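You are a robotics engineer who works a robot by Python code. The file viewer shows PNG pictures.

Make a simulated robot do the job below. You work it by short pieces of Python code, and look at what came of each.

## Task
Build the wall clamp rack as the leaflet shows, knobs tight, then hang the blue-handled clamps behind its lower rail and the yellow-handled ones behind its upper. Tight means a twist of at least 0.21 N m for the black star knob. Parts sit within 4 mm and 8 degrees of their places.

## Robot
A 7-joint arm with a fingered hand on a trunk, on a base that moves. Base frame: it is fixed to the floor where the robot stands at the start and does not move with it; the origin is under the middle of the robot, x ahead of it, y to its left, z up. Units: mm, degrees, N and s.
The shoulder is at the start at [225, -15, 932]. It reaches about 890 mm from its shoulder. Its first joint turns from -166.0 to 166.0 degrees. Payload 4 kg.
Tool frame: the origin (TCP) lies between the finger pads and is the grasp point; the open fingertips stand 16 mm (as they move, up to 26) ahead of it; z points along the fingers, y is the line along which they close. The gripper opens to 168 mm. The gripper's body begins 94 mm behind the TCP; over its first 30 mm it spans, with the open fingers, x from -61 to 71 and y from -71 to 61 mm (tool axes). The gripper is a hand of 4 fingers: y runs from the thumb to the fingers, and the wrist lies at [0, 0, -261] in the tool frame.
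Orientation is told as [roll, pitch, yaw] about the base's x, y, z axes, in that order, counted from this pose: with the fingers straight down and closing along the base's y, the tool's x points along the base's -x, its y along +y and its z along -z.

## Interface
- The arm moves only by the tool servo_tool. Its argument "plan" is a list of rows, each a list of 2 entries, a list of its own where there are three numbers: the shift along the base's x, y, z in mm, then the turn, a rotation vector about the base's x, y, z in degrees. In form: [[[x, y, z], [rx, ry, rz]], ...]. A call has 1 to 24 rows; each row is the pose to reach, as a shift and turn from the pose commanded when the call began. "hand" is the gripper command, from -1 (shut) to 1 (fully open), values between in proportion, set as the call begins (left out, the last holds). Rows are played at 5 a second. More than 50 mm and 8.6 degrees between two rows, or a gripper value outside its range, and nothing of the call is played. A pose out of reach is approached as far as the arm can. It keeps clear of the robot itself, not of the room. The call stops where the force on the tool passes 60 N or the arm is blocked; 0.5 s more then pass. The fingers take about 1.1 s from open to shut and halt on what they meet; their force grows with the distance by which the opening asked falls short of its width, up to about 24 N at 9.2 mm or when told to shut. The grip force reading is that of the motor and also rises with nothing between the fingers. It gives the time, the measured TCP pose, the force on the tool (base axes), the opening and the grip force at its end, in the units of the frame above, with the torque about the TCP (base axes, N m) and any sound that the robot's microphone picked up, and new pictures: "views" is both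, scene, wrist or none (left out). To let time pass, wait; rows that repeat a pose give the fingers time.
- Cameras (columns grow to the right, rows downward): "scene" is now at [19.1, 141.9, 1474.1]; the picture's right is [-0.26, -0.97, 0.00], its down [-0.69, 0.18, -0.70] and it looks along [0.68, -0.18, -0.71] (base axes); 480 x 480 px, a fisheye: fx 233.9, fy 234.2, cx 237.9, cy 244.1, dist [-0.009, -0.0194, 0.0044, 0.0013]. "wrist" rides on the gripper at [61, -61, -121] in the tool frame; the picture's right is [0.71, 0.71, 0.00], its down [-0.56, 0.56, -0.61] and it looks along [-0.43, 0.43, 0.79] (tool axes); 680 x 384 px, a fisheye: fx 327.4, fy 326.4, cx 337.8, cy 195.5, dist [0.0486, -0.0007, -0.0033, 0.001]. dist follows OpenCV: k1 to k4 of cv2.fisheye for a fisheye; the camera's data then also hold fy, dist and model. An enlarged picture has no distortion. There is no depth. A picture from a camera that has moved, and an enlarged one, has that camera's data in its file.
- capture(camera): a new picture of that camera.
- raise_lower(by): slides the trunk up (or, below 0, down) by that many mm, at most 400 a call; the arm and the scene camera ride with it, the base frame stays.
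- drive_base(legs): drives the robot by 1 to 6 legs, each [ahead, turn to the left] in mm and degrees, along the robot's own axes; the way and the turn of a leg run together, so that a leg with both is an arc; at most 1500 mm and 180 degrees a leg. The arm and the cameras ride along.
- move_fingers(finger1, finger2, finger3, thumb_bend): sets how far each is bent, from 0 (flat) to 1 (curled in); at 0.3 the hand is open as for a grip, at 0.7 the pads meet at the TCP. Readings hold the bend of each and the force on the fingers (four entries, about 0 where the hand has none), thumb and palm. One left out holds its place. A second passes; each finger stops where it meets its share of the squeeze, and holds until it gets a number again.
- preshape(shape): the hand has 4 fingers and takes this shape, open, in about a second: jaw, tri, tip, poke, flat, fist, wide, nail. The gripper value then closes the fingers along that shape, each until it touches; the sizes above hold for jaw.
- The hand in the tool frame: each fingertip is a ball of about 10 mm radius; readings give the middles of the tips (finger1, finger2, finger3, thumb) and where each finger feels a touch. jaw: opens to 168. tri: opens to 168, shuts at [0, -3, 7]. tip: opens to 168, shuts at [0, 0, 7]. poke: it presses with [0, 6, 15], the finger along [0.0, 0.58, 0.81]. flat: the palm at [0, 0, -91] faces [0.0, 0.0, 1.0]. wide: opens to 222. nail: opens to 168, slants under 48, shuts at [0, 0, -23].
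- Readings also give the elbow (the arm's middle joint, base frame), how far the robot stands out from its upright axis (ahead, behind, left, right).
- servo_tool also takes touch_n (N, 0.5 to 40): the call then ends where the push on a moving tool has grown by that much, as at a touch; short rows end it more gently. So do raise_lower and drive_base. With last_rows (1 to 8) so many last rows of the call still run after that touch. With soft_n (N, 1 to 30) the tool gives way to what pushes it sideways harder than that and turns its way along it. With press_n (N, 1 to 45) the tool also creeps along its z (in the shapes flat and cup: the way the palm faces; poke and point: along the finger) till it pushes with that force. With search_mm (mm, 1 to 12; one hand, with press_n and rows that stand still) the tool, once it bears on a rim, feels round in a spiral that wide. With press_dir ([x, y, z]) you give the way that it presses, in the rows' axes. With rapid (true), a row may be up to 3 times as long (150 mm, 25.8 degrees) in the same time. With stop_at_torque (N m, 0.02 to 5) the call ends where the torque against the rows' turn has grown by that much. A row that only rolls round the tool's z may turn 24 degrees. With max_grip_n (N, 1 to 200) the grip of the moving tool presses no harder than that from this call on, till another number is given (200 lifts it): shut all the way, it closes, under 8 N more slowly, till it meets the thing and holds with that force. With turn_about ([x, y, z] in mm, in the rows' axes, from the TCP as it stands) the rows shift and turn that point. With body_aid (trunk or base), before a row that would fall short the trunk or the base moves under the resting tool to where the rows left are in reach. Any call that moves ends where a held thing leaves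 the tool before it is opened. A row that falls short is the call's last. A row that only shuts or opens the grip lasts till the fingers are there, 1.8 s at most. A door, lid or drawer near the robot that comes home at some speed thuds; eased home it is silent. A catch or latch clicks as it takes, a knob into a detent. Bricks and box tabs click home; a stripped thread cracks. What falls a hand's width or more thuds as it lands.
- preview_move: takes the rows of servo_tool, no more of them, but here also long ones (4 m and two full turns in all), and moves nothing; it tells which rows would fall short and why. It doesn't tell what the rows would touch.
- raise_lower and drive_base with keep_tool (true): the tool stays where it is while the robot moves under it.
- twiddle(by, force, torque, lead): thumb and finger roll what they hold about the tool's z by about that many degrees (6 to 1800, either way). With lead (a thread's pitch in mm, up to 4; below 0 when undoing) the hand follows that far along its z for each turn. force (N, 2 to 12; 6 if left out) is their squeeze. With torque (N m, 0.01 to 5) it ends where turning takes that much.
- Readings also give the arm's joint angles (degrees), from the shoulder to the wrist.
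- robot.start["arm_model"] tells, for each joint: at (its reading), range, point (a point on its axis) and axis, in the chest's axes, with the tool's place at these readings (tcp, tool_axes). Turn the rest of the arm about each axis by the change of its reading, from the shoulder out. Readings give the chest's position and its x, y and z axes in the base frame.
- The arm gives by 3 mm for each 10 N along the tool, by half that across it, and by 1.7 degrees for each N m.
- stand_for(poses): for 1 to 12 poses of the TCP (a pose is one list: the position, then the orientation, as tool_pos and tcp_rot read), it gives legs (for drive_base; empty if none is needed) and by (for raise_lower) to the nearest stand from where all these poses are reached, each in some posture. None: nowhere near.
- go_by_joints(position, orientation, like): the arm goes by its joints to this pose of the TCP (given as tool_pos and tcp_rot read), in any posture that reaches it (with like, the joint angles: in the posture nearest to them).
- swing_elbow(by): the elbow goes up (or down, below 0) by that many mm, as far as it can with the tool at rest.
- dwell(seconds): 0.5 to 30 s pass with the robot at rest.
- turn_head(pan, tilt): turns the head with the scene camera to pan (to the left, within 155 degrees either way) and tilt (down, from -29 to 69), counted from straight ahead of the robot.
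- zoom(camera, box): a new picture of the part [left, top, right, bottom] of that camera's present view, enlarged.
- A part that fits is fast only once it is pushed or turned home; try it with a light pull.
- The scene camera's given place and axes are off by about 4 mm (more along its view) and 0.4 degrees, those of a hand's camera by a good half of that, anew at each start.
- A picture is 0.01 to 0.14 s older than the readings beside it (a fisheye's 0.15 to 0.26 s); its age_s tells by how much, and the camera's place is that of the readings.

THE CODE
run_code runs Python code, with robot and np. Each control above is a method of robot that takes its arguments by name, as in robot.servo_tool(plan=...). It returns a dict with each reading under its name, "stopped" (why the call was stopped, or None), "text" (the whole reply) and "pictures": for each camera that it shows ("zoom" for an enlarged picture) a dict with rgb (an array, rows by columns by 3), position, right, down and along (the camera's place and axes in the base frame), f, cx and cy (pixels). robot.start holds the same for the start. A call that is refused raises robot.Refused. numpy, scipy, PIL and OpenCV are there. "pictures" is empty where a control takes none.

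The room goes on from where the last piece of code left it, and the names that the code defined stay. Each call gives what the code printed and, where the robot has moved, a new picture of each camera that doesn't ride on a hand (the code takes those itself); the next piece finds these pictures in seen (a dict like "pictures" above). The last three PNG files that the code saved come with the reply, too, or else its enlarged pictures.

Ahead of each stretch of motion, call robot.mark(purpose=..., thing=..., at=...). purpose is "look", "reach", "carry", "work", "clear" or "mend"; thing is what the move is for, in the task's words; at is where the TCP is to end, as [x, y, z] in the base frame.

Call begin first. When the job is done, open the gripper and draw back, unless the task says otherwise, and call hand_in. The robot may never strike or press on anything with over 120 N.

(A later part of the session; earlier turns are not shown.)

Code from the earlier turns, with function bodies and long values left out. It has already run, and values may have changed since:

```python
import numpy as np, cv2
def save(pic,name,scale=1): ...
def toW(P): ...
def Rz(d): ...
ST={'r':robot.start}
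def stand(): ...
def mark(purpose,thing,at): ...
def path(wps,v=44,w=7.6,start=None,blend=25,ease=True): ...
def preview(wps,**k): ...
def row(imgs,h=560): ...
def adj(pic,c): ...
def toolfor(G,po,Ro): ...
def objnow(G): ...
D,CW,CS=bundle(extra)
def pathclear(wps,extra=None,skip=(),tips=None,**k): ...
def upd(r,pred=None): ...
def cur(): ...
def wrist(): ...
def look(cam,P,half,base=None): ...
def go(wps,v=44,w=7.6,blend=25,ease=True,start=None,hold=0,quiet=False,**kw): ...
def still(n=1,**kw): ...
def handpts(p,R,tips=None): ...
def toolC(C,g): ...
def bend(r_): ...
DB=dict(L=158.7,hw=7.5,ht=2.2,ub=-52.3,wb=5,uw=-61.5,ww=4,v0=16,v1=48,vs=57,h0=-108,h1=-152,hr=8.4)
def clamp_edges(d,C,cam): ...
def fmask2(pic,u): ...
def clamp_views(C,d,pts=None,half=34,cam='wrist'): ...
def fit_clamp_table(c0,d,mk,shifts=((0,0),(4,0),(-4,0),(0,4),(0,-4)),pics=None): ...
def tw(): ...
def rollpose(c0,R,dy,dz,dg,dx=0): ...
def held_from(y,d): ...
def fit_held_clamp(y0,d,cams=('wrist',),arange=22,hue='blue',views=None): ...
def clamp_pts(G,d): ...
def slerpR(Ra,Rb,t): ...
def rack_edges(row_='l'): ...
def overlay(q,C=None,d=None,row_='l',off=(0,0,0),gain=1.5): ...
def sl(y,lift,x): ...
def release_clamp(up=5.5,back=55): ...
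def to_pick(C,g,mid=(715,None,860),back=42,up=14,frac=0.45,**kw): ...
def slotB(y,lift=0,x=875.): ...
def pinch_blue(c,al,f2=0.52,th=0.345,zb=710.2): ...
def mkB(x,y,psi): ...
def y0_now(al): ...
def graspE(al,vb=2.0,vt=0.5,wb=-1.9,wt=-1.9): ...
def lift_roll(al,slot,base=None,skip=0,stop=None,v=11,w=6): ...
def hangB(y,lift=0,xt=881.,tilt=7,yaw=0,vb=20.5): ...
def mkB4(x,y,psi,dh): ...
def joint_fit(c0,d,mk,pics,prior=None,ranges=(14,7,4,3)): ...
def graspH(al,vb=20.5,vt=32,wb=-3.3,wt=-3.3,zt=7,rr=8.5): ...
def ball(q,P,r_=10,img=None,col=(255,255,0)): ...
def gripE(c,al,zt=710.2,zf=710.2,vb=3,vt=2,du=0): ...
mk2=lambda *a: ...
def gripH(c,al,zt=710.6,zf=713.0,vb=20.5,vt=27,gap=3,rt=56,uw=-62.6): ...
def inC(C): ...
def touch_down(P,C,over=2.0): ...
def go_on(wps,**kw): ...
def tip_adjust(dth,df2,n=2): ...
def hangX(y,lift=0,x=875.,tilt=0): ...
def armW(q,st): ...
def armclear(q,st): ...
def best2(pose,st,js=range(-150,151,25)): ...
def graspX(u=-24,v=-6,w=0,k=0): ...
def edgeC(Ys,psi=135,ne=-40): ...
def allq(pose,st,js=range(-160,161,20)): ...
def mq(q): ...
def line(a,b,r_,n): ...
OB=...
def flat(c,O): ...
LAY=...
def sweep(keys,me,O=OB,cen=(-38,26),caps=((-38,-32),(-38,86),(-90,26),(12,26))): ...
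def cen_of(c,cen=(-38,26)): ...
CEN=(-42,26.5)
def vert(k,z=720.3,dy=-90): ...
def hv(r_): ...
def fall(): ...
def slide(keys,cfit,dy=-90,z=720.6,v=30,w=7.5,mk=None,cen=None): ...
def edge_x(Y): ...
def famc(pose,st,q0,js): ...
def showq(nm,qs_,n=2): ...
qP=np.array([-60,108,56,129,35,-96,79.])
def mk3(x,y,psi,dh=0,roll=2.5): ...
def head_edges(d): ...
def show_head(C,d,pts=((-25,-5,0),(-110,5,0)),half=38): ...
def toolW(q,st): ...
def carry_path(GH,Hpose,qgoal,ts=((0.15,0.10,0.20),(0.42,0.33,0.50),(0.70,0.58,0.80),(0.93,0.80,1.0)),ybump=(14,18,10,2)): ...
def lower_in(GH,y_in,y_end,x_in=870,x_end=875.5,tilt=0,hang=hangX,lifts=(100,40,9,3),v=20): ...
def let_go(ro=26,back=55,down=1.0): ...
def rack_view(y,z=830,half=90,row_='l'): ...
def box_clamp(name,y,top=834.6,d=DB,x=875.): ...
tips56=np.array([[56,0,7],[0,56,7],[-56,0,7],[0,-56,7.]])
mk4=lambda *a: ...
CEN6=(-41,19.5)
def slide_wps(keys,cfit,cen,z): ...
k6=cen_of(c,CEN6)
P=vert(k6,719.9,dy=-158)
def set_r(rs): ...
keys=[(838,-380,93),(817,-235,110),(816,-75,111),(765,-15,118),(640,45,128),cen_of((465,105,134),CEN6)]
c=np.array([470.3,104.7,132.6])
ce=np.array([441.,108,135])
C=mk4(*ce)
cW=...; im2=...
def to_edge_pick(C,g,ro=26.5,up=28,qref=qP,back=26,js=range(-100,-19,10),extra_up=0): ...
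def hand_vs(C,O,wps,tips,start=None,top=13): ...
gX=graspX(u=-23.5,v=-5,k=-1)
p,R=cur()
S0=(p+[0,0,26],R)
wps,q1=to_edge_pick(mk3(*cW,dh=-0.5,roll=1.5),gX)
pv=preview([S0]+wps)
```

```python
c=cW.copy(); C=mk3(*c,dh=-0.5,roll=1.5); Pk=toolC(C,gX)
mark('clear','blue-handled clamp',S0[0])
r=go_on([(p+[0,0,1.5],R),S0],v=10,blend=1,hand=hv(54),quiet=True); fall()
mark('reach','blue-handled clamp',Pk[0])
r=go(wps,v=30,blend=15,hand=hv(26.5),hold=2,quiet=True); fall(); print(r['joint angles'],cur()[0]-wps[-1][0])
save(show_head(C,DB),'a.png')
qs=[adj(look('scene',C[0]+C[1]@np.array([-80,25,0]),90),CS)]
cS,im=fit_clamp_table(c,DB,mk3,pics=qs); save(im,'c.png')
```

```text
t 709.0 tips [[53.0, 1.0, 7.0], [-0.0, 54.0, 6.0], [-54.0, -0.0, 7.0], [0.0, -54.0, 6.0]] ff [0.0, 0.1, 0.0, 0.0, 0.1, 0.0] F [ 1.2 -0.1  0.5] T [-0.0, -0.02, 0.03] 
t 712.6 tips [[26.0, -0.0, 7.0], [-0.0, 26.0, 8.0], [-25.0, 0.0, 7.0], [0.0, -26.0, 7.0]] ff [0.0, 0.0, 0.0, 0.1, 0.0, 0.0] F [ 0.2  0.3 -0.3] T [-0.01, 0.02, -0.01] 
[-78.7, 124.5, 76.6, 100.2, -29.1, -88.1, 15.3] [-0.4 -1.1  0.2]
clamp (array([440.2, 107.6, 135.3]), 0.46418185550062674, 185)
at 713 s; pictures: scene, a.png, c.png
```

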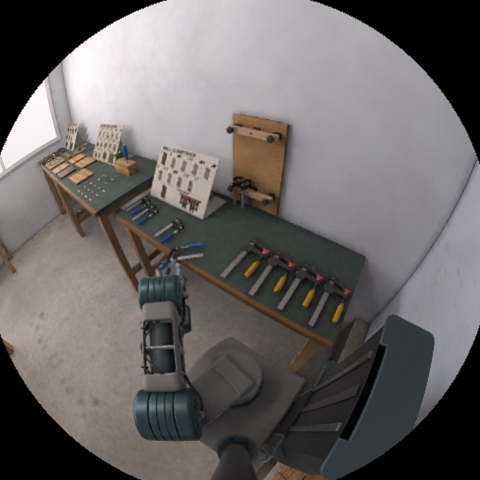

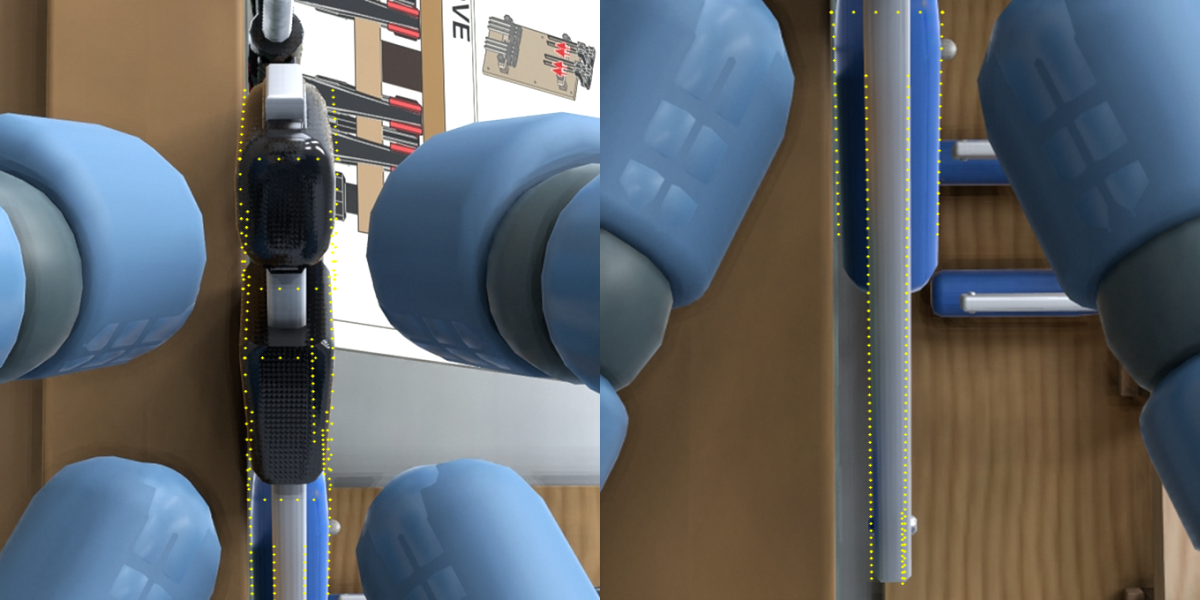

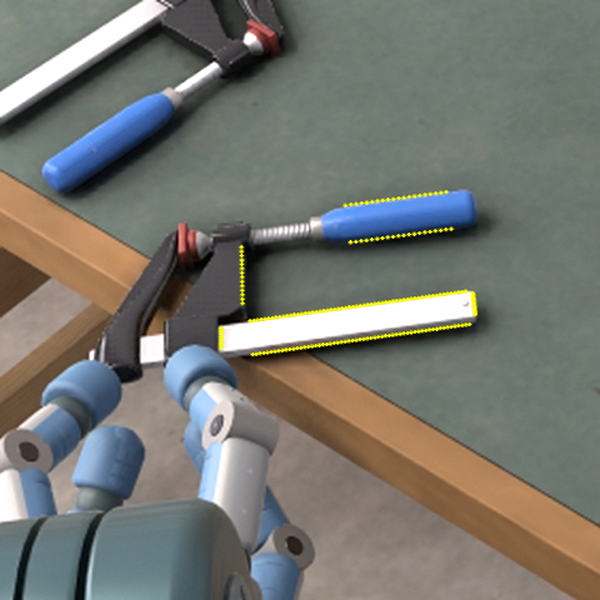

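```python
def grip_edge(C,g,lift=42,force=200):
    Pk=toolC(C,g); r=go([Pk],v=6,quiet=True,hold=1,touch_n=2.5); e=cur()[0]-Pk[0]; print('err',e.round(1),r['stopped'] or '')
    if np.linalg.norm(e)>3.5: fall(); return None
    r=still(2,hand=-1,max_grip_n=force); r=still(1); fall()
    if min(r['finger forces'][i] for i in (0,1,2,4))<5: return None
    return (-g[1].T@g[0],g[1].T)
def slot_view(GH,d=DB,pt=(-160,45,0),ps=(-130,35,0),row_='l',hw=55,hs=90):
    C1=objnow(GH); qw=clamp_views(C1,d,pts=[pt],half=hw)[0]; qs=adj(look('scene',C1[0]+C1[1]@np.array(ps),hs),CS)
    save(row([overlay(qw,C1,d,row_=row_),overlay(qs,C1,d,gain=1.2,row_=row_)],680),'a.png')
def carry_to(GH,H,d=DB,qseed=(-10,62,54,62,41,-19,151.),js=range(-40,41,10),lift=42,v=36,**kw):
    st=stand(); p,R=cur(); L_=(p+[0,0,lift],R)
    f_=[q for q in famc((H[0]+[-35,0,4],H[1]),st,np.array(qseed),js) if abs((q[6]+180)%360-180)<168]; q1=f_[0]; print('goal',round(mq(q1)),q1.round())
    q0=np.array(ST['r']['joint angles']); w=[]
    for (t,a,h),yb in zip(kw.get('ts',((0.15,0.10,0.20),(0.42,0.33,0.50),(0.70,0.58,0.80),(0.93,0.80,1.0))),kw.get('ybump',(14,18,10,2))):
        p0=L_[0]; w.append((np.array([p0[0]+(H[0][0]-p0[0])*a,p0[1]+(H[0][1]-p0[1])*min(1,a*1.15)+yb,p0[2]+(H[0][2]-p0[2])*h]),toolW(q0+(q1-q0)*t,st)[1]))
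    w.append(H); b=pathclear(w,extra=clamp_pts(GH,d),start=L_); pv=preview([L_]+w,v=v,w=7.5,blend=14)
    return [L_]+w,('every row' in pv['text'] and min(x[0] for n,x in b.items() if n!='table')>4)
c=np.array([440.,108,135.2]); C=mk3(*c,dh=-0.5,roll=1.5)
GH=grip_edge(C,gX)
if GH:
    H=toolfor(GH,*hangX(-68,114,869)); wps,ok=carry_to(GH,H)
    mark('carry','blue-handled clamp',toolfor(GH,*hangX(-74))[0])
    if ok:
        r=go(wps,v=36,w=7.5,blend=14,hold=2,quiet=True); fall(); print(r['joint angles'],cur()[0]-H[0]); slot_view(GH)
```

```text
err [ 1.3 -0.1 -0.1] 
t 716.1 tips [[17.0, -0.0, 6.0], [-0.0, 17.0, 6.0], [-17.0, -0.0, 6.0], [0.0, -17.0, 6.0]] ff [20.9, 21.8, 21.3, 0.1, 20.9, 0.1] F [ 0.4 -0.   0.8] T [0.02, -0.01, 0.04] 
   touch-middle [[-4.4, -3.5, 0.0], [-3.0, -4.0, -0.9], [2.6, 4.4, -0.3], [2.9, 2.6, -1.8]]
goal 50 [-20.  81.  41.  85.  34. -31. 154.]
clear: table -1@0.0 board 11@1.0 railL 12@0.9 knR 14@0.9 spR 17@1.0
18 rows; every row is in reach
fingertips at the last pose, as now bent (base frame): [[864.0, 39.0, 1000.0], [864.0, 39.0, 976.0], [861.0, 63.0, 976.0], [860.0, 63.0, 1000.0]]
t 720.7 tips [[16.0, -1.0, 5.0], [-0.0, 17.0, 6.0], [-17.0, -0.0, 6.0], [-0.0, -16.0, 5.0]] ff [24.3, 25.9, 26.8, 0.0, 23.5, 0.0] F [-0.2  0.  -1.7] T [0.01, 0.09, 0.0] 
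   touch-middle [[-4.0, -3.4, 1.2], [-3.8, -3.7, -0.6], [4.0, 4.4, 0.0], [3.6, 4.2, -0.3]]
[-8.0, 70.2, 40.3, 85.8, 32.9, -31.5, 153.5] [-0.3  0.9  0.2]
at 721 s; pictures: scene, a.png
```

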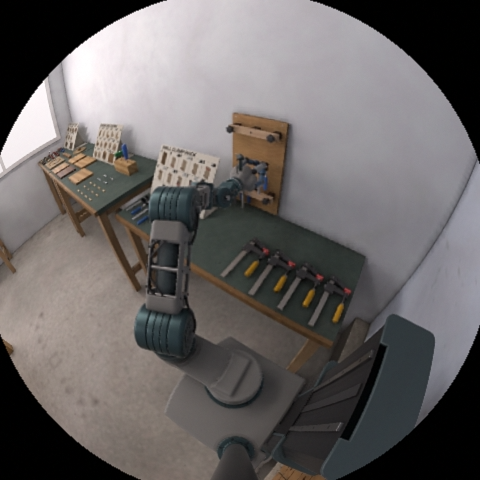

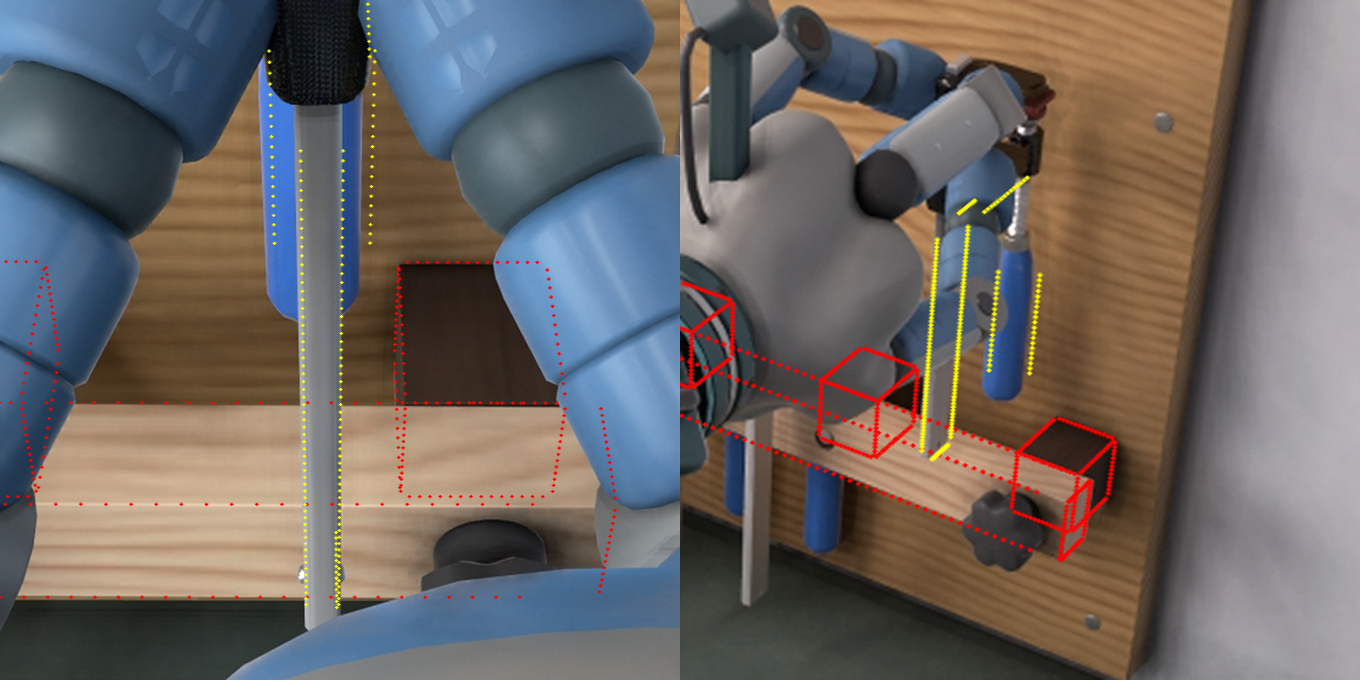

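```python
def lower_in(GH,y_in,y_end,x_in=870,x_end=875.5,tilt=0,hang=hangX,lifts=(100,40,9,2),v=20,W0=1.8,tn=2.5):
    wps=[toolfor(GH,*hang(y_in,lifts[0],x_in,tilt)),toolfor(GH,*hang(y_in,lifts[1],x_in,tilt)),toolfor(GH,*hang(y_in,lifts[2],(x_in+x_end)/2,tilt)),toolfor(GH,*hang(y_end,lifts[3],x_end,tilt))]
    mark('carry','clamp',wps[-1][0]+[0,0,-2])
    r=go(wps,v=v,blend=3,quiet=True,hold=1); F=toW(r['contact_force']); print('down',(objnow(GH)[0]-hang(y_end,0,x_end,tilt)[0]).round(1),F.round(1),r['stopped'] or '')
    if r['stopped'] or np.linalg.norm(F[:2])>3: return False
    if F[2]<-W0*0.4:
        r=upd(robot.servo_tool(plan=[[[0,0,-1.0*i],[0,0,0]] for i in range(1,10)],touch_n=tn+W0*0.5)); print(r['stopped'] and r['stopped'][:30])
    F=toW(r['contact_force']); e=objnow(GH)[0]-hang(y_end,0,x_end,tilt)[0]; print('seat',e.round(1),F.round(1)); return abs(e[2])<5
ok=lower_in(GH,-69.5,-74)
slot_view(GH,pt=(-90,25,0),ps=(-80,35,0),hw=60)
```

```text
down [-0.6  0.3  1.4] [ 0.1  0.3 -2.3] 
stopped in row 8: the force on
seat [-1.3  0.3 -2.1] [-0.4  0.5  0.2]
at 725 s; pictures: scene, a.png
```

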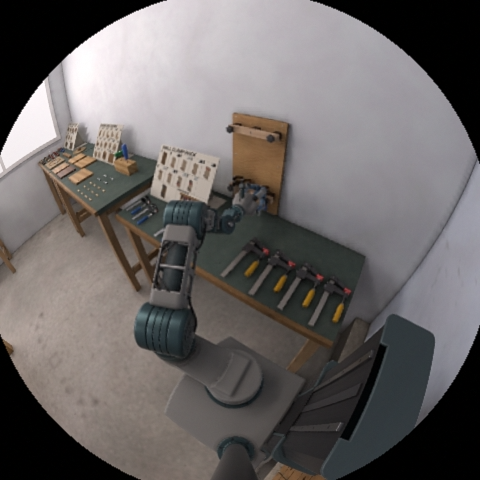

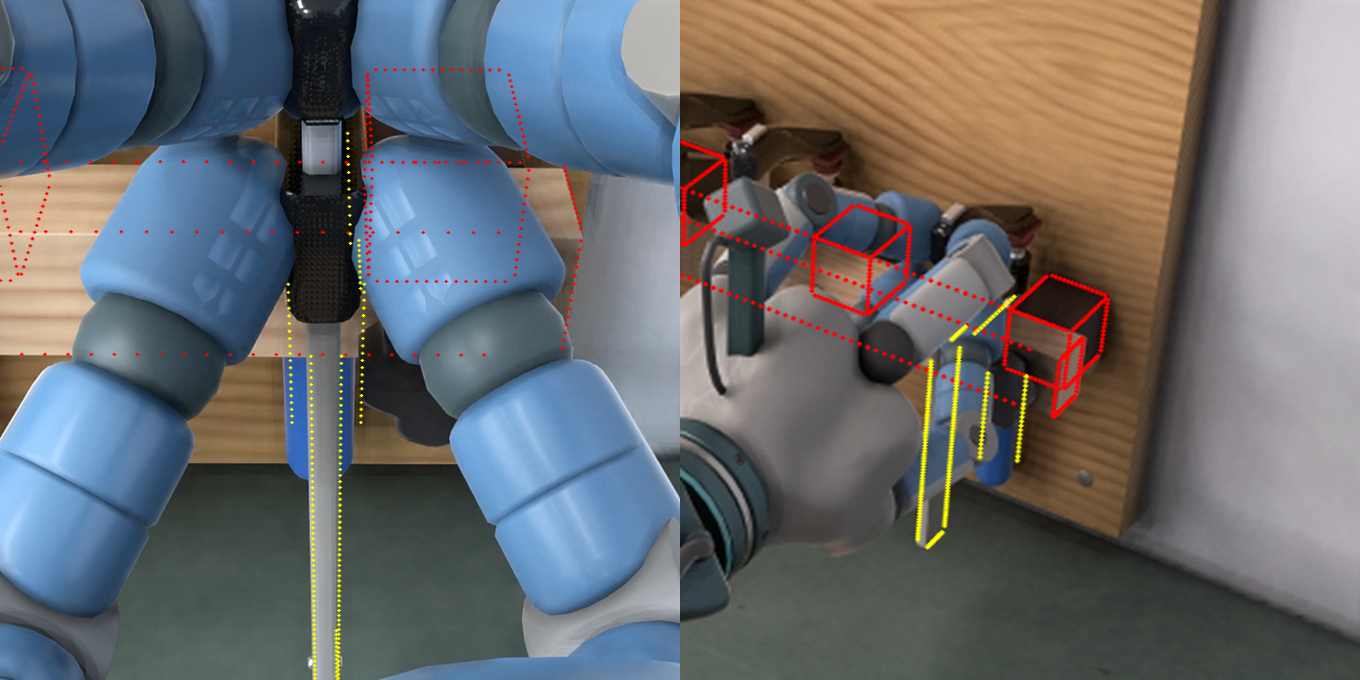

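```python
def let_go(ro=26,back=55):
    p,R=cur(); mark('clear','clamp',p-back*R[:,2])
    r=still(1,hand=hv(ro)); 
    r=go_on([(p-back*R[:,2],R)],v=16,hold=1,quiet=True); fall(); return r
r=let_go(); rack_view(-30,half=110); box_clamp('c3',-74); LAY.pop('B6')
caps4=((-42,-24),(-42,78),(-75,26.5),(2,26.5))
k3=[cen_of(LAY['B3'][0],CEN),(615,240,45),(560,245,100),cen_of((465,250,135),CEN)]; sweep(k3+[cen_of((441,250,135),CEN)],'B3',cen=CEN,caps=caps4); old3=LAY['B3']; LAY['B3']=((441,250,135),OB)
CEN2=(-42,40); caps3=((-42,78),(-75,40),(-4,40))
k2=[cen_of(LAY['B2'][0],CEN2),(625,392,5),(610,400,45),(575,405,95),cen_of((465,390,135),CEN2)]; sweep(k2+[cen_of((441,390,135),CEN2)],'B2',cen=CEN2,caps=caps3); old2=LAY['B2']; LAY['B2']=((441,390,135),OB)
k1=[cen_of(LAY['B1'][0],CEN),(630,535,40),(580,540,95),cen_of((465,530,135),CEN)]; sweep(k1+[cen_of((441,530,135),CEN)],'B1',cen=CEN,caps=caps4)
LAY['B3']=old3; LAY['B2']=old2
st=stand(); dY=480
A=vert((k3[0][0],k3[0][1]-dY,k3[0][2]),775); q0=np.array(ST['r']['joint angles']); qs_=sorted(allq(A,st),key=lambda q:-mq(q)); showq('B3',qs_,5)
st2=(st[0],st[1]+dY,90,st[3])
for nm,k in (('B3 end',k3[-1]),('B2',k2[0]),('B2 end',k2[-1]),('B1',k1[0]),('B1 end',k1[-1])): showq(nm,sorted(allq(vert(k),st2),key=lambda q:-mq(q)),3)
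```

```text
t 727.8 tips [[26.0, 0.0, 6.0], [-0.0, 26.0, 7.0], [-26.0, 0.0, 6.0], [0.0, -26.0, 6.0]] ff [0.1, 0.0, 0.1, 0.0, 0.0, 0.1] F [ 0.2 -0.3 -0.1] T [-0.03, -0.02, -0.03] 
sweep: leaf 50 B2 89 B1 190
sweep: B1 22 B3 24 leaf 44
sweep: leaf 9 B2 25 B3 144
   B3 42:[0, 92, 28, 95, 0, 57, 90] | 35:[20, 71, 17, 111, 0, 51, 91] | 35:[120, -70, 17, 112, 0, 51, 132] | 24:[-20, 111, 40, 75, 0, 65, 91] | 24:[140, -92, 28, 95, 0, 57, 134]
   B3 end 25:[-20, 109, 25, 113, 0, 42, -44] | 24:[140, -106, 23, 116, 0, 41, 11] | 19:[0, 91, 16, 128, 0, 37, -46]
   B2 61:[100, -64, 41, 85, 0, 54, 144] | 59:[0, 68, 43, 82, 0, 55, 112] | 48:[20, 44, 34, 98, 0, 48, 116]
   B2 end 45:[-20, 87, 32, 101, 0, 47, -22] | 38:[120, -97, 37, 93, 0, 50, 22] | 36:[100, -76, 26, 110, 0, 43, 21]
   B1 56:[40, 7, 46, 75, 0, 58, 133] | 55:[60, -20, 48, 73, 0, 60, 140] | 52:[20, 33, 51, 66, 0, 62, 127]
   B1 end 59:[-20, 72, 43, 82, 0, 55, -7] | 56:[80, -61, 38, 91, 0, 51, 26] | 51:[100, -83, 50, 70, 0, 61, 28]
at 728 s; pictures: scene, a.png
```

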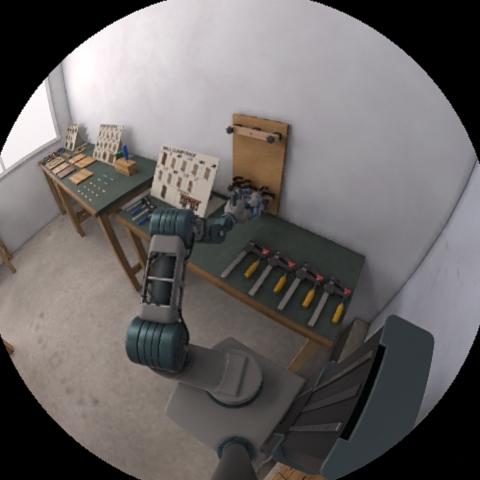

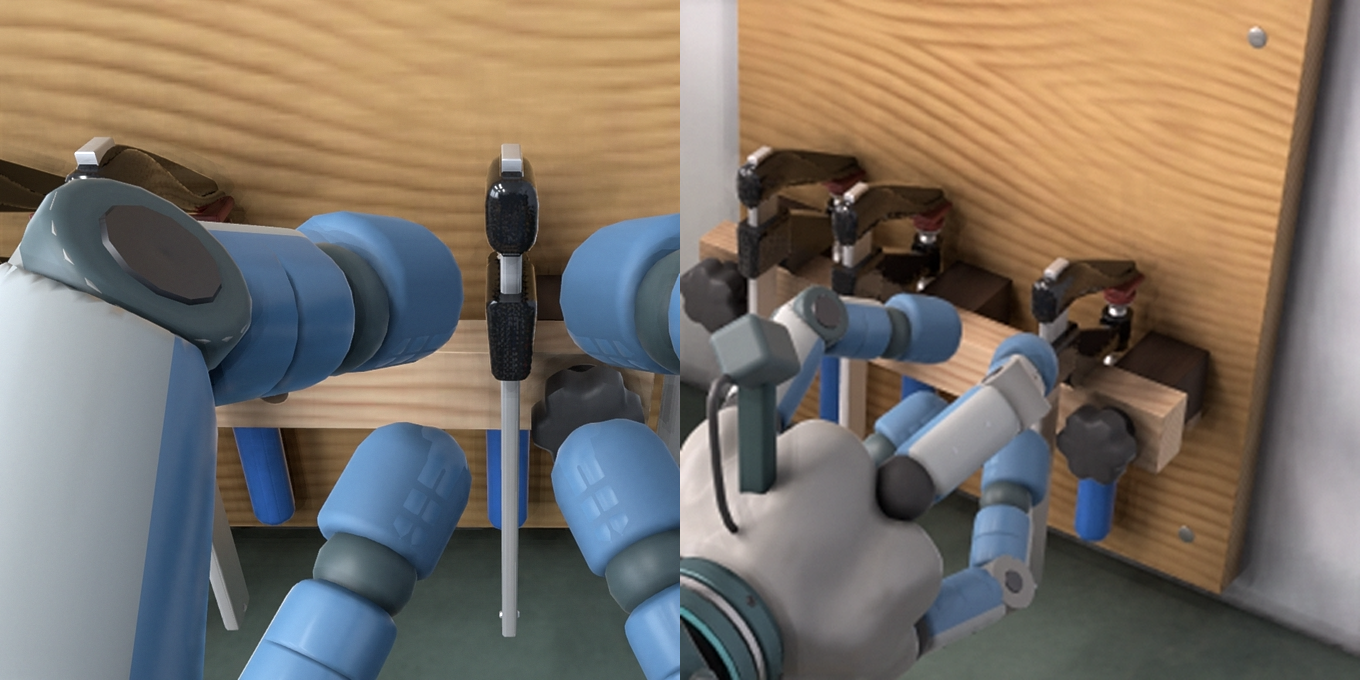

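```python
p,R=cur(); q1=qs_[0]
wps=[(np.array([720,-150,850.]),toolW(q0+(q1-q0)*0.45,st)[1]),A]
b=pathclear(wps,tips=tips56); pv=preview(wps)
mark('reach','blue-handled clamp',vert(k3[0])[0])
r=go(wps,hand=hv(54),quiet=True); print(r['stopped'],r['joint angles'])
r=upd(robot.drive_base(legs=[[dY,0]])); print(r['stopped'],stand(),cur()[0])
r=still(1)
C=mk4(*LAY['B3'][0])
cW,im2=fit_clamp_table(LAY['B3'][0],DB,mk4,shifts=((0,0),(3,3),(-3,-3),(3,-3),(-3,3)),pics=clamp_views(C,DB,pts=[(-62,10,0),(-125,10,0)],half=36))
save(im2,'a.png'); save(wrist()['rgb'],'b.png')
```

```text
clear: c3 51@0.0 knR 53@0.0 table 56@1.0 lR 62@0.0 c2 64@0.0
16 rows; every row is in reach
fingertips at the last pose, as now bent (base frame): [[680.0, -163.0, 769.0], [656.0, -191.0, 768.0], [628.0, -169.0, 769.0], [651.0, -140.0, 768.0]]
None [7.4, 85.3, 23.9, 101.4, -0.4, 54.7, 89.5]
None (np.float64(209.58498693294476), np.float64(25.43507916868705), 89.8, np.float64(946.1)) [626.5 231.8 774.6]
clamp (array([667.5, 247.6,  -3.1]), 0.9806261791378452, 125)
at 735 s; pictures: scene, a.png, b.png
```

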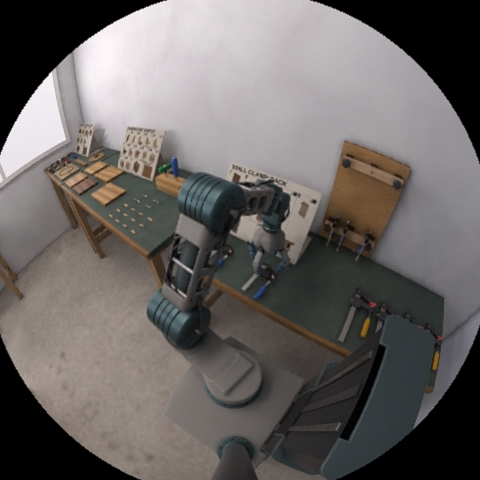

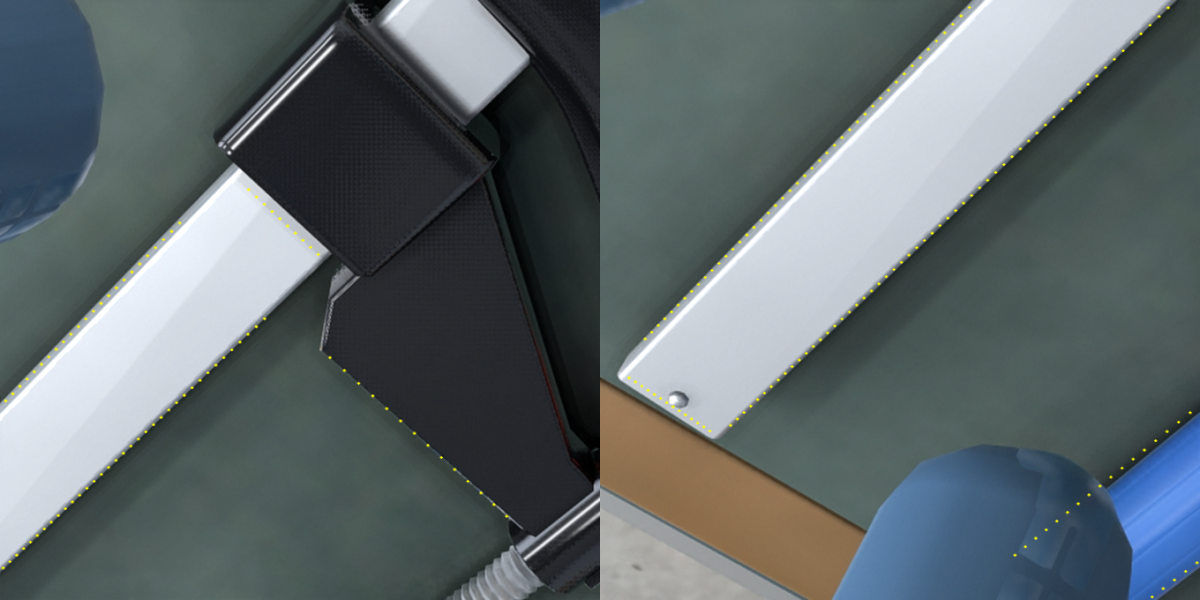

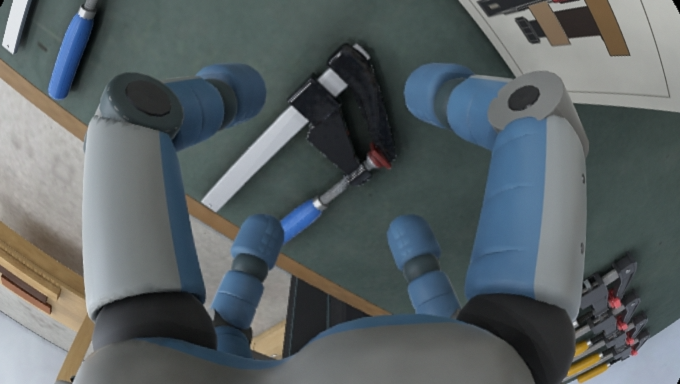

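```python
def cage_slide(c,keys,ce,rs,cen,name,O=OB,d=DB,mk=mk4,dy=-90,z=720.0,lag=1.2,v=26,views=((-62,10,0),(-125,10,0))):
    k0=cen_of(c,cen); P=vert(k0,z,dy=dy); mark('reach',name,P[0])
    r=go([(P[0]+[0,0,20],P[1]),P],v=22,blend=5,quiet=True,hold=1); e=cur()[0]-P[0]; print('err',e.round(1),r['finger forces'])
    if max(r['finger forces'])>1.5: fall(); return None
    r=set_r(rs); r=still(1); fall()
    if max(r['finger forces'])>4.5: return None
    wps=slide_wps(list(keys)+[cen_of(np.array(ce)+[-lag,0,0],cen)],c,cen,z+0.3); b=pathclear(wps,blend=20); pv=preview(wps,v=v,blend=20)
    if 'every row' not in pv['text']: return None
    mark('carry',name,wps[-1][0]); r=go(wps,v=v,blend=20,hold=2,quiet=True); fall(); print(r['joint angles'])
    C=mk(*ce); cW,im2=fit_clamp_table(ce,d,mk,shifts=((0,0),(3,3),(-3,-3),(3,-3),(-3,3)),pics=clamp_views(C,d,pts=list(views),half=36)); save(im2,'a.png'); save(wrist()['rgb'],'b.png')
    return cW
c3=cage_slide(cW,k3[1:-1],(441,250,135),(40.5,47.5,28.5,46.5),CEN,'blue-handled clamp')
```

```text
err [-0.8  0.   0.2] [0.0, 0.1, 0.0, 0.1, 0.0, 0.0]
t 737.8 tips [[42.0, 0.0, 8.0], [-0.0, 47.0, 5.0], [-29.0, -0.0, 7.0], [0.0, -49.0, 8.0]] ff [1.2, 1.3, 1.1, 0.0, 1.2, 0.0] F [-0.2  0.3  0.4] T [0.05, -0.05, -0.04] 
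   touch-middle [[-9.0, -4.8, 1.2], [3.3, -7.5, 1.4], [8.0, 0.3, 1.5], [-0.5, 10.3, 2.0]]
clear: table 1@0.4 leaf 51@0.0 knL 205@0.0 c1 214@0.0 railL 221@0.0
20 rows; every row is in reach
fingertips at the last pose, as now bent (base frame): [[420.0, 328.0, 713.0], [481.0, 341.0, 714.0], [475.0, 286.0, 713.0], [423.0, 265.0, 712.0]]
t 742.4 tips [[42.0, 0.0, 8.0], [0.0, 46.0, 6.0], [-28.0, 0.0, 6.0], [0.0, -49.0, 8.0]] ff [1.3, 1.0, 1.1, 0.1, 1.3, 0.0] F [ 0.3 -0.2  0. ] T [0.01, -0.0, -0.01] 
   touch-middle [[-7.4, -3.8, 1.6], [3.8, -6.5, 0.6], [7.9, 0.3, 2.6], [-0.4, 8.6, 1.5]]
[-5.4, 97.6, 13.3, 130.4, -0.1, 36.0, -47.3]
clamp (array([438.9, 249.7, 135.3]), 0.2113598604503847, 102)
at 742 s; pictures: scene, a.png, b.png
```

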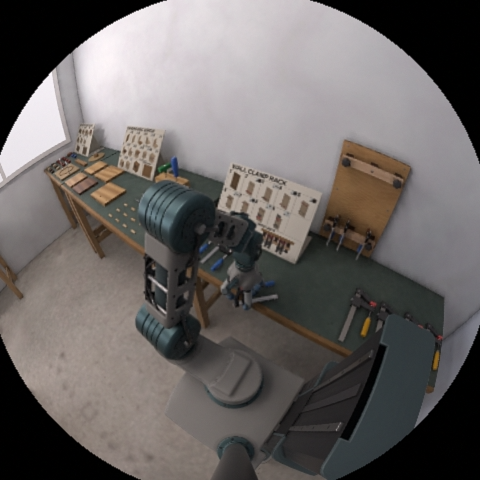

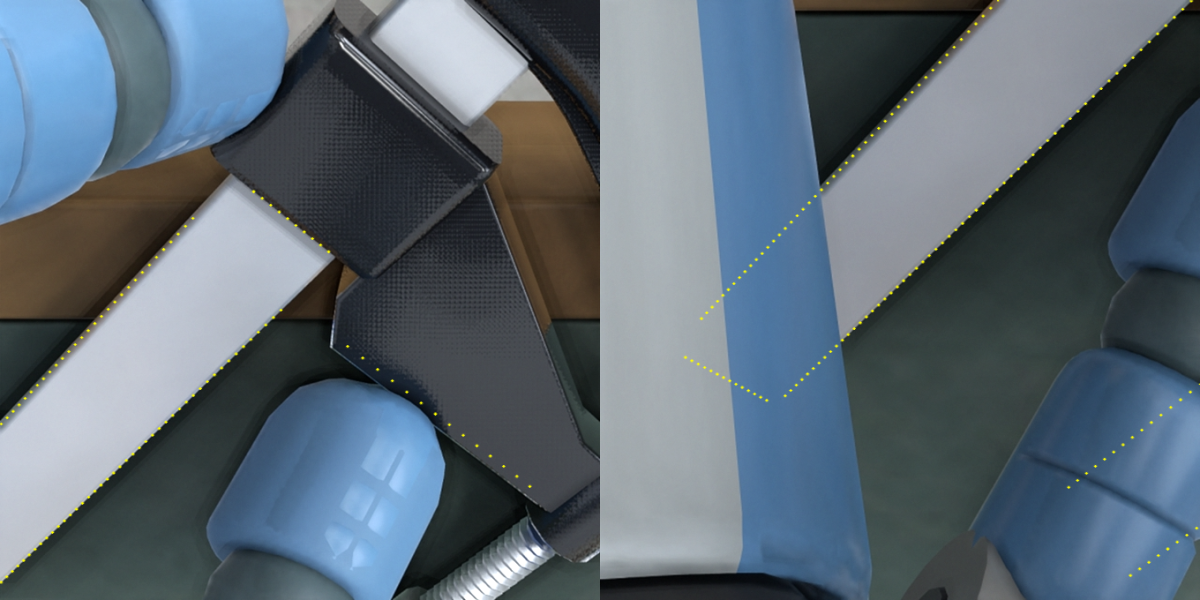

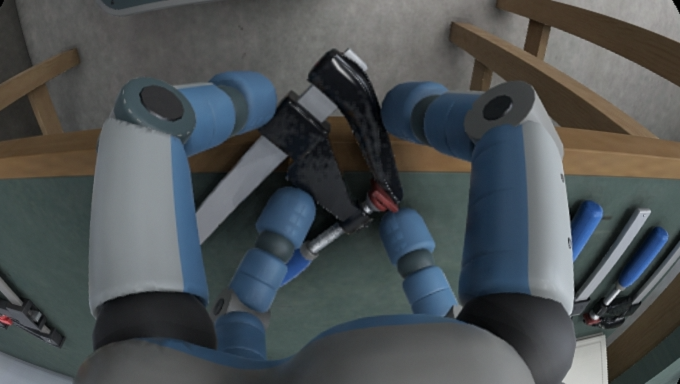

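```python
LAY['B3']=((439.6,249.3,135.3),OB)
def uncage(ro=54,up=28):
    p,R=cur(); mark('clear','clamp',p+[0,0,up]); r=go_on([(p+[0,0,1.5],R),(p+[0,0,up],R)],v=11,blend=1,hand=hv(ro),quiet=True); return r
uncage()
c=np.array(LAY['B2'][0]); A=vert(cen_of(c,CEN2),750); p,R=cur()
wps=[((p+A[0])/2+[0,0,8],Rz(-67)@R),A]; b=pathclear(wps,tips=tips56); pv=preview(wps)
mark('reach','blue-handled clamp',vert(cen_of(c,CEN2))[0])
r=go(wps,hand=hv(41),hold=1,quiet=True); print(r['joint angles'])
C=mk4(*c)
cW,im2=fit_clamp_table(c,DB,mk4,shifts=((0,0),(3,3),(-3,-3),(3,-3),(-3,3)),pics=clamp_views(C,DB,pts=[(-62,10,0),(-125,10,0)],half=36))
save(im2,'a.png'); save(wrist()['rgb'],'b.png')
```

```text
clear: table 30@0.0 leaf 44@1.0 board 239@1.0 knL 289@0.6 railL 303@0.6
20 rows; every row is in reach
fingertips at the last pose, as now bent (base frame): [[625.0, 507.0, 743.0], [580.0, 446.0, 744.0], [520.0, 492.0, 743.0], [565.0, 553.0, 743.0]]
[4.8, 62.8, 35.9, 86.8, 0.4, 57.4, 112.1]
clamp (array([676.6, 453.8,   0.6]), 0.47231534151592974, 81)
at 748 s; pictures: scene, a.png, b.png
```

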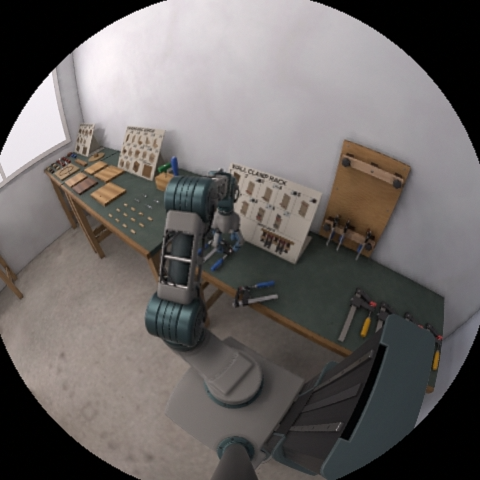

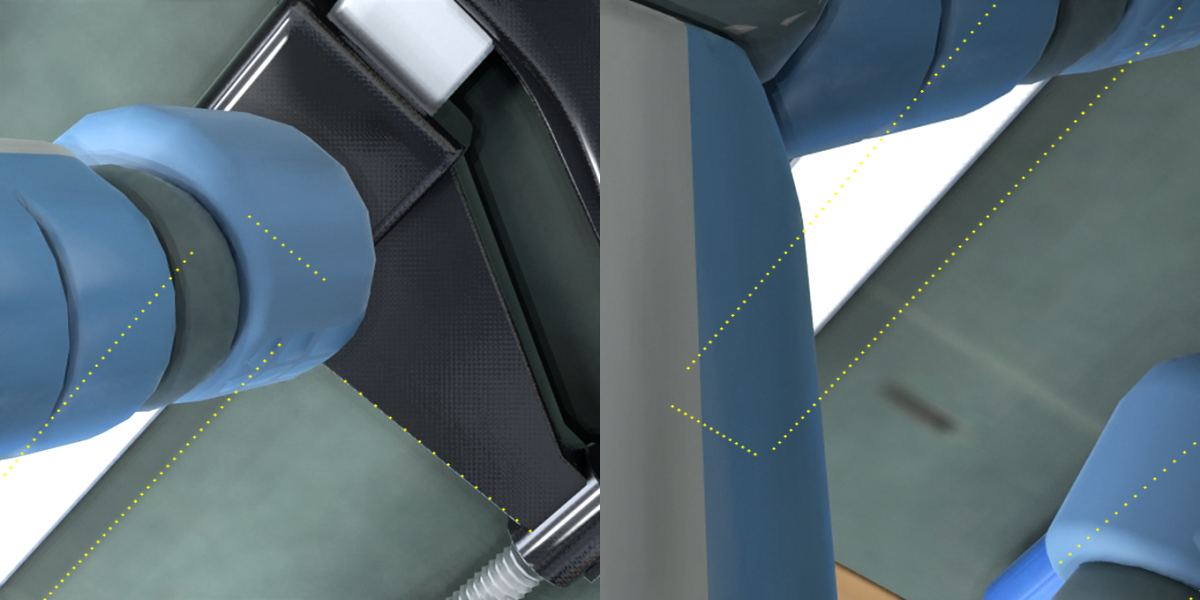

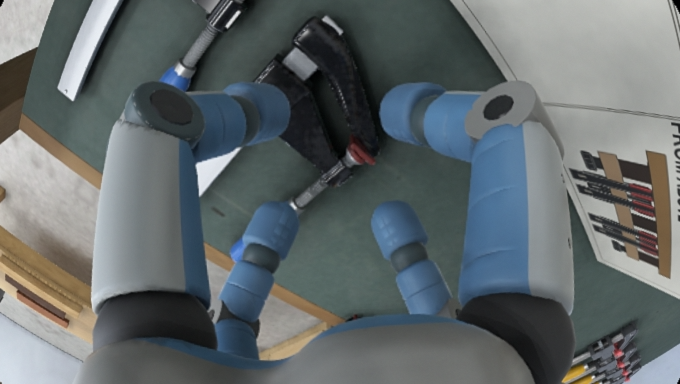

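```python
r=upd(robot.move_fingers(thumb_bend=0.9,finger3=bend(36))); r=still(2); print(r['fingertips'])
cW,im2=fit_clamp_table((676.6,457.6,0.6),DB,mk4,shifts=((0,0),(1,1),(-1,-1)),pics=clamp_views(C,DB,pts=[(-62,10,0),(-125,10,0)],half=36))
save(im2,'a.png'); save(wrist()['rgb'],'b.png')
```

```text
[[40.2, -0.3, 6.4], [0.1, 39.8, 7.6], [-36.8, -0.2, 5.9], [0.0, 18.8, -16.0]]
clamp (array([677.3, 457.8,  -0.6]), 1.2099258348216382, 87)
at 750 s; pictures: scene, a.png, b.png
```

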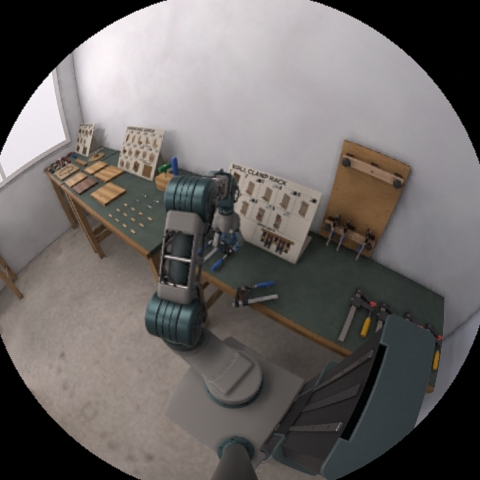

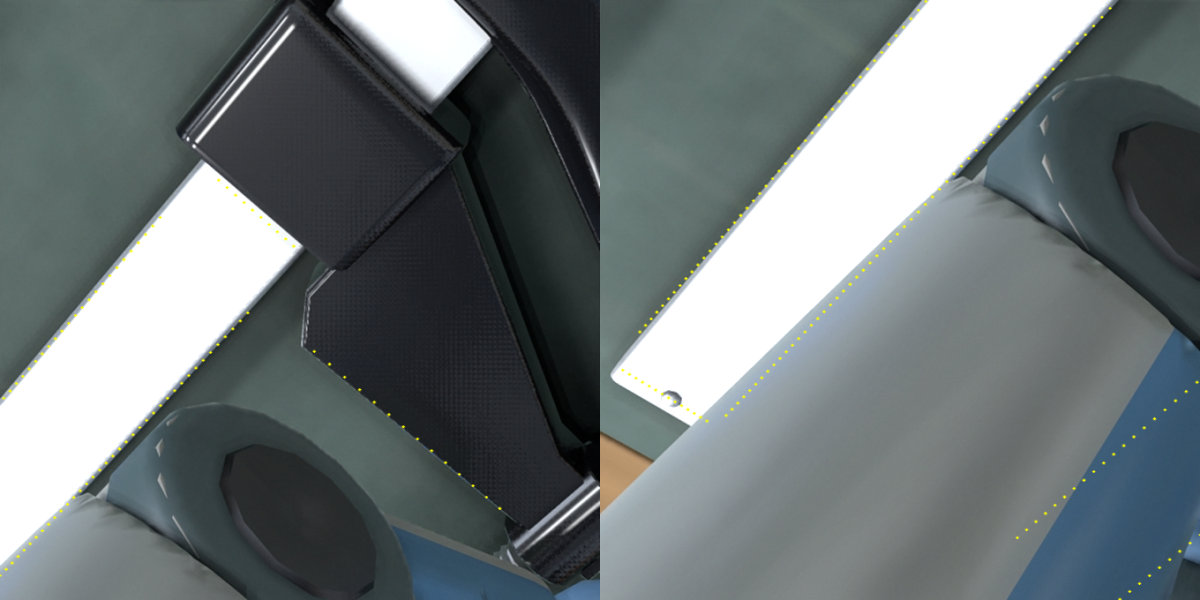

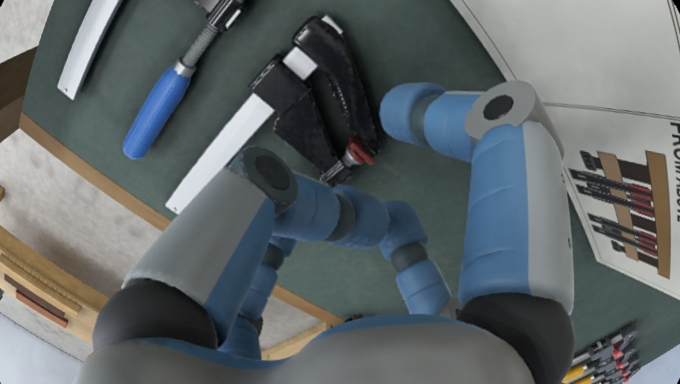

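```python
c=np.array([677.2,457.8,-0.3])
k2=[cen_of(c,CEN2),(625,392,5),(610,400,45),(575,405,95)]
c2=cage_slide(c,k2[1:],(462,388,135),(33.5,34,29,None),CEN2,'blue-handled clamp',lag=0,v=22)
```

```text
err [ 0.3 -0.6 -0.4] [0.1, 0.1, 0.1, 0.0, 0.0, 0.1]
t 752.8 tips [[34.0, 0.0, 5.0], [0.0, 35.0, 7.0], [-28.0, -1.0, 6.0], [0.0, 19.0, -16.0]] ff [0.6, 0.0, 1.5, 0.1, 0.0, 0.1] F [ 0.3 -0.2  0.3] T [0.02, 0.01, 0.02] 
   touch-middle [[-7.6, -5.1, 1.8], None, [8.2, 0.1, -0.1], None]
clear: table 1@0.0 leaf 44@0.0 board 252@0.0 knL 311@0.2 railL 323@0.2
20 rows; every row is in reach
fingertips at the last pose, as now bent (base frame): [[434.0, 477.0, 715.0], [483.0, 484.0, 713.0], [484.0, 439.0, 713.0], [473.0, 470.0, 736.0]]
t 756.9 tips [[34.0, 0.0, 7.0], [0.0, 35.0, 7.0], [-28.0, -1.0, 6.0], [0.0, 19.0, -16.0]] ff [0.1, 0.0, 0.5, 0.0, 0.1, 0.0] F [ 0.9 -0.6 -0.6] T [-0.02, -0.02, 0.0] stopped in row 19: the held thing left the tool; the commanded pose is now the measured one
   touch-middle [None, None, [7.0, 4.5, 2.8], None]
[-5.9, 73.4, 27.8, 108.4, -0.5, 44.0, -6.8]
clamp (array([478.4, 401.5, 123.5]), 0.18013364545659932, 107)
at 757 s; pictures: scene, a.png, b.png
```

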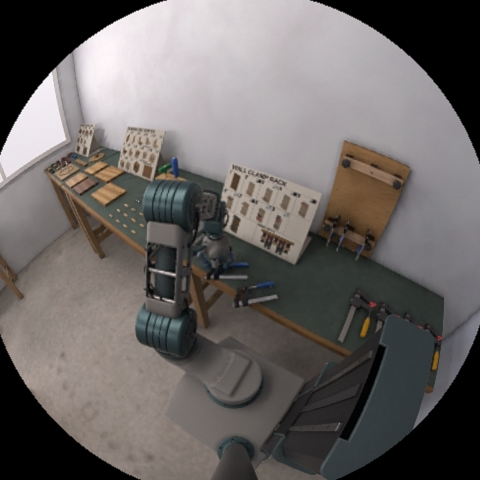

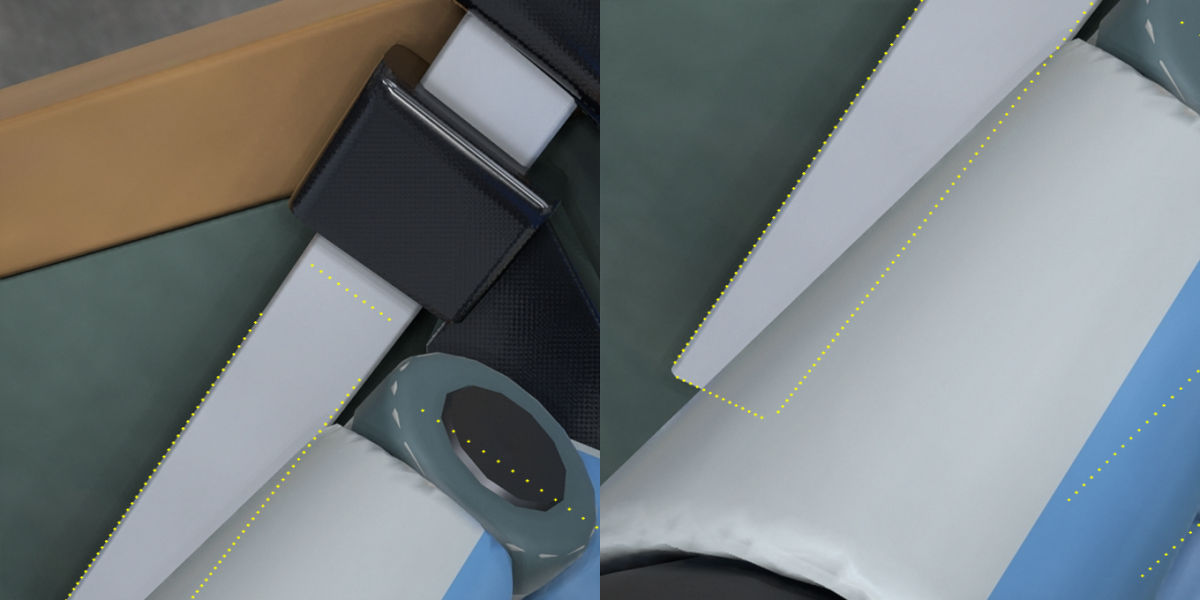

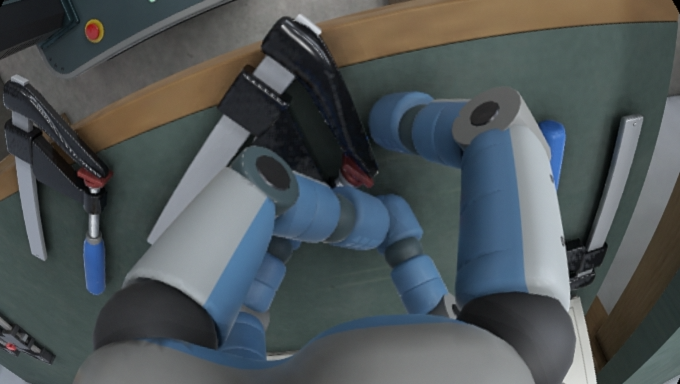

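```python
c=np.array([476.7,404,123.5]); ce=np.array([448.,392,135])
wps=slide_wps([cen_of(ce,CEN2)],c,CEN2,720.2)
r=go_on(wps,v=12,w=5,hold=2,quiet=True); fall()
C=mk4(*ce); cW,im2=fit_clamp_table(ce,DB,mk4,shifts=((0,0),(3,3),(-3,-3),(3,-3),(-3,3)),pics=clamp_views(C,DB,pts=[(-50,5,0),(-125,0,0)],half=36))
save(im2,'a.png')
qs=[adj(look('scene',C[0]+C[1]@np.array([-80,25,0]),90),CS)]
cS,im=fit_clamp_table(cW,DB,mk4,pics=qs); save(im,'c.png')
```

```text
t 758.6 tips [[35.0, 0.0, 7.0], [0.0, 35.0, 7.0], [-27.0, 1.0, 5.0], [0.0, 19.0, -16.0]] ff [0.4, 0.1, 0.9, 0.0, 0.0, 0.0] F [ 0.4 -0.3  0.2] T [-0.01, -0.03, -0.04] 
   touch-middle [[-7.7, -4.5, -0.2], None, [8.4, -1.1, 2.0], None]
clamp (array([454.4, 398.2, 134.7]), 0.02412178562978593, 91)
clamp (array([454.2, 397.8, 135. ]), 0.32719097452560497, 176)
at 759 s; pictures: scene, a.png, c.png
```

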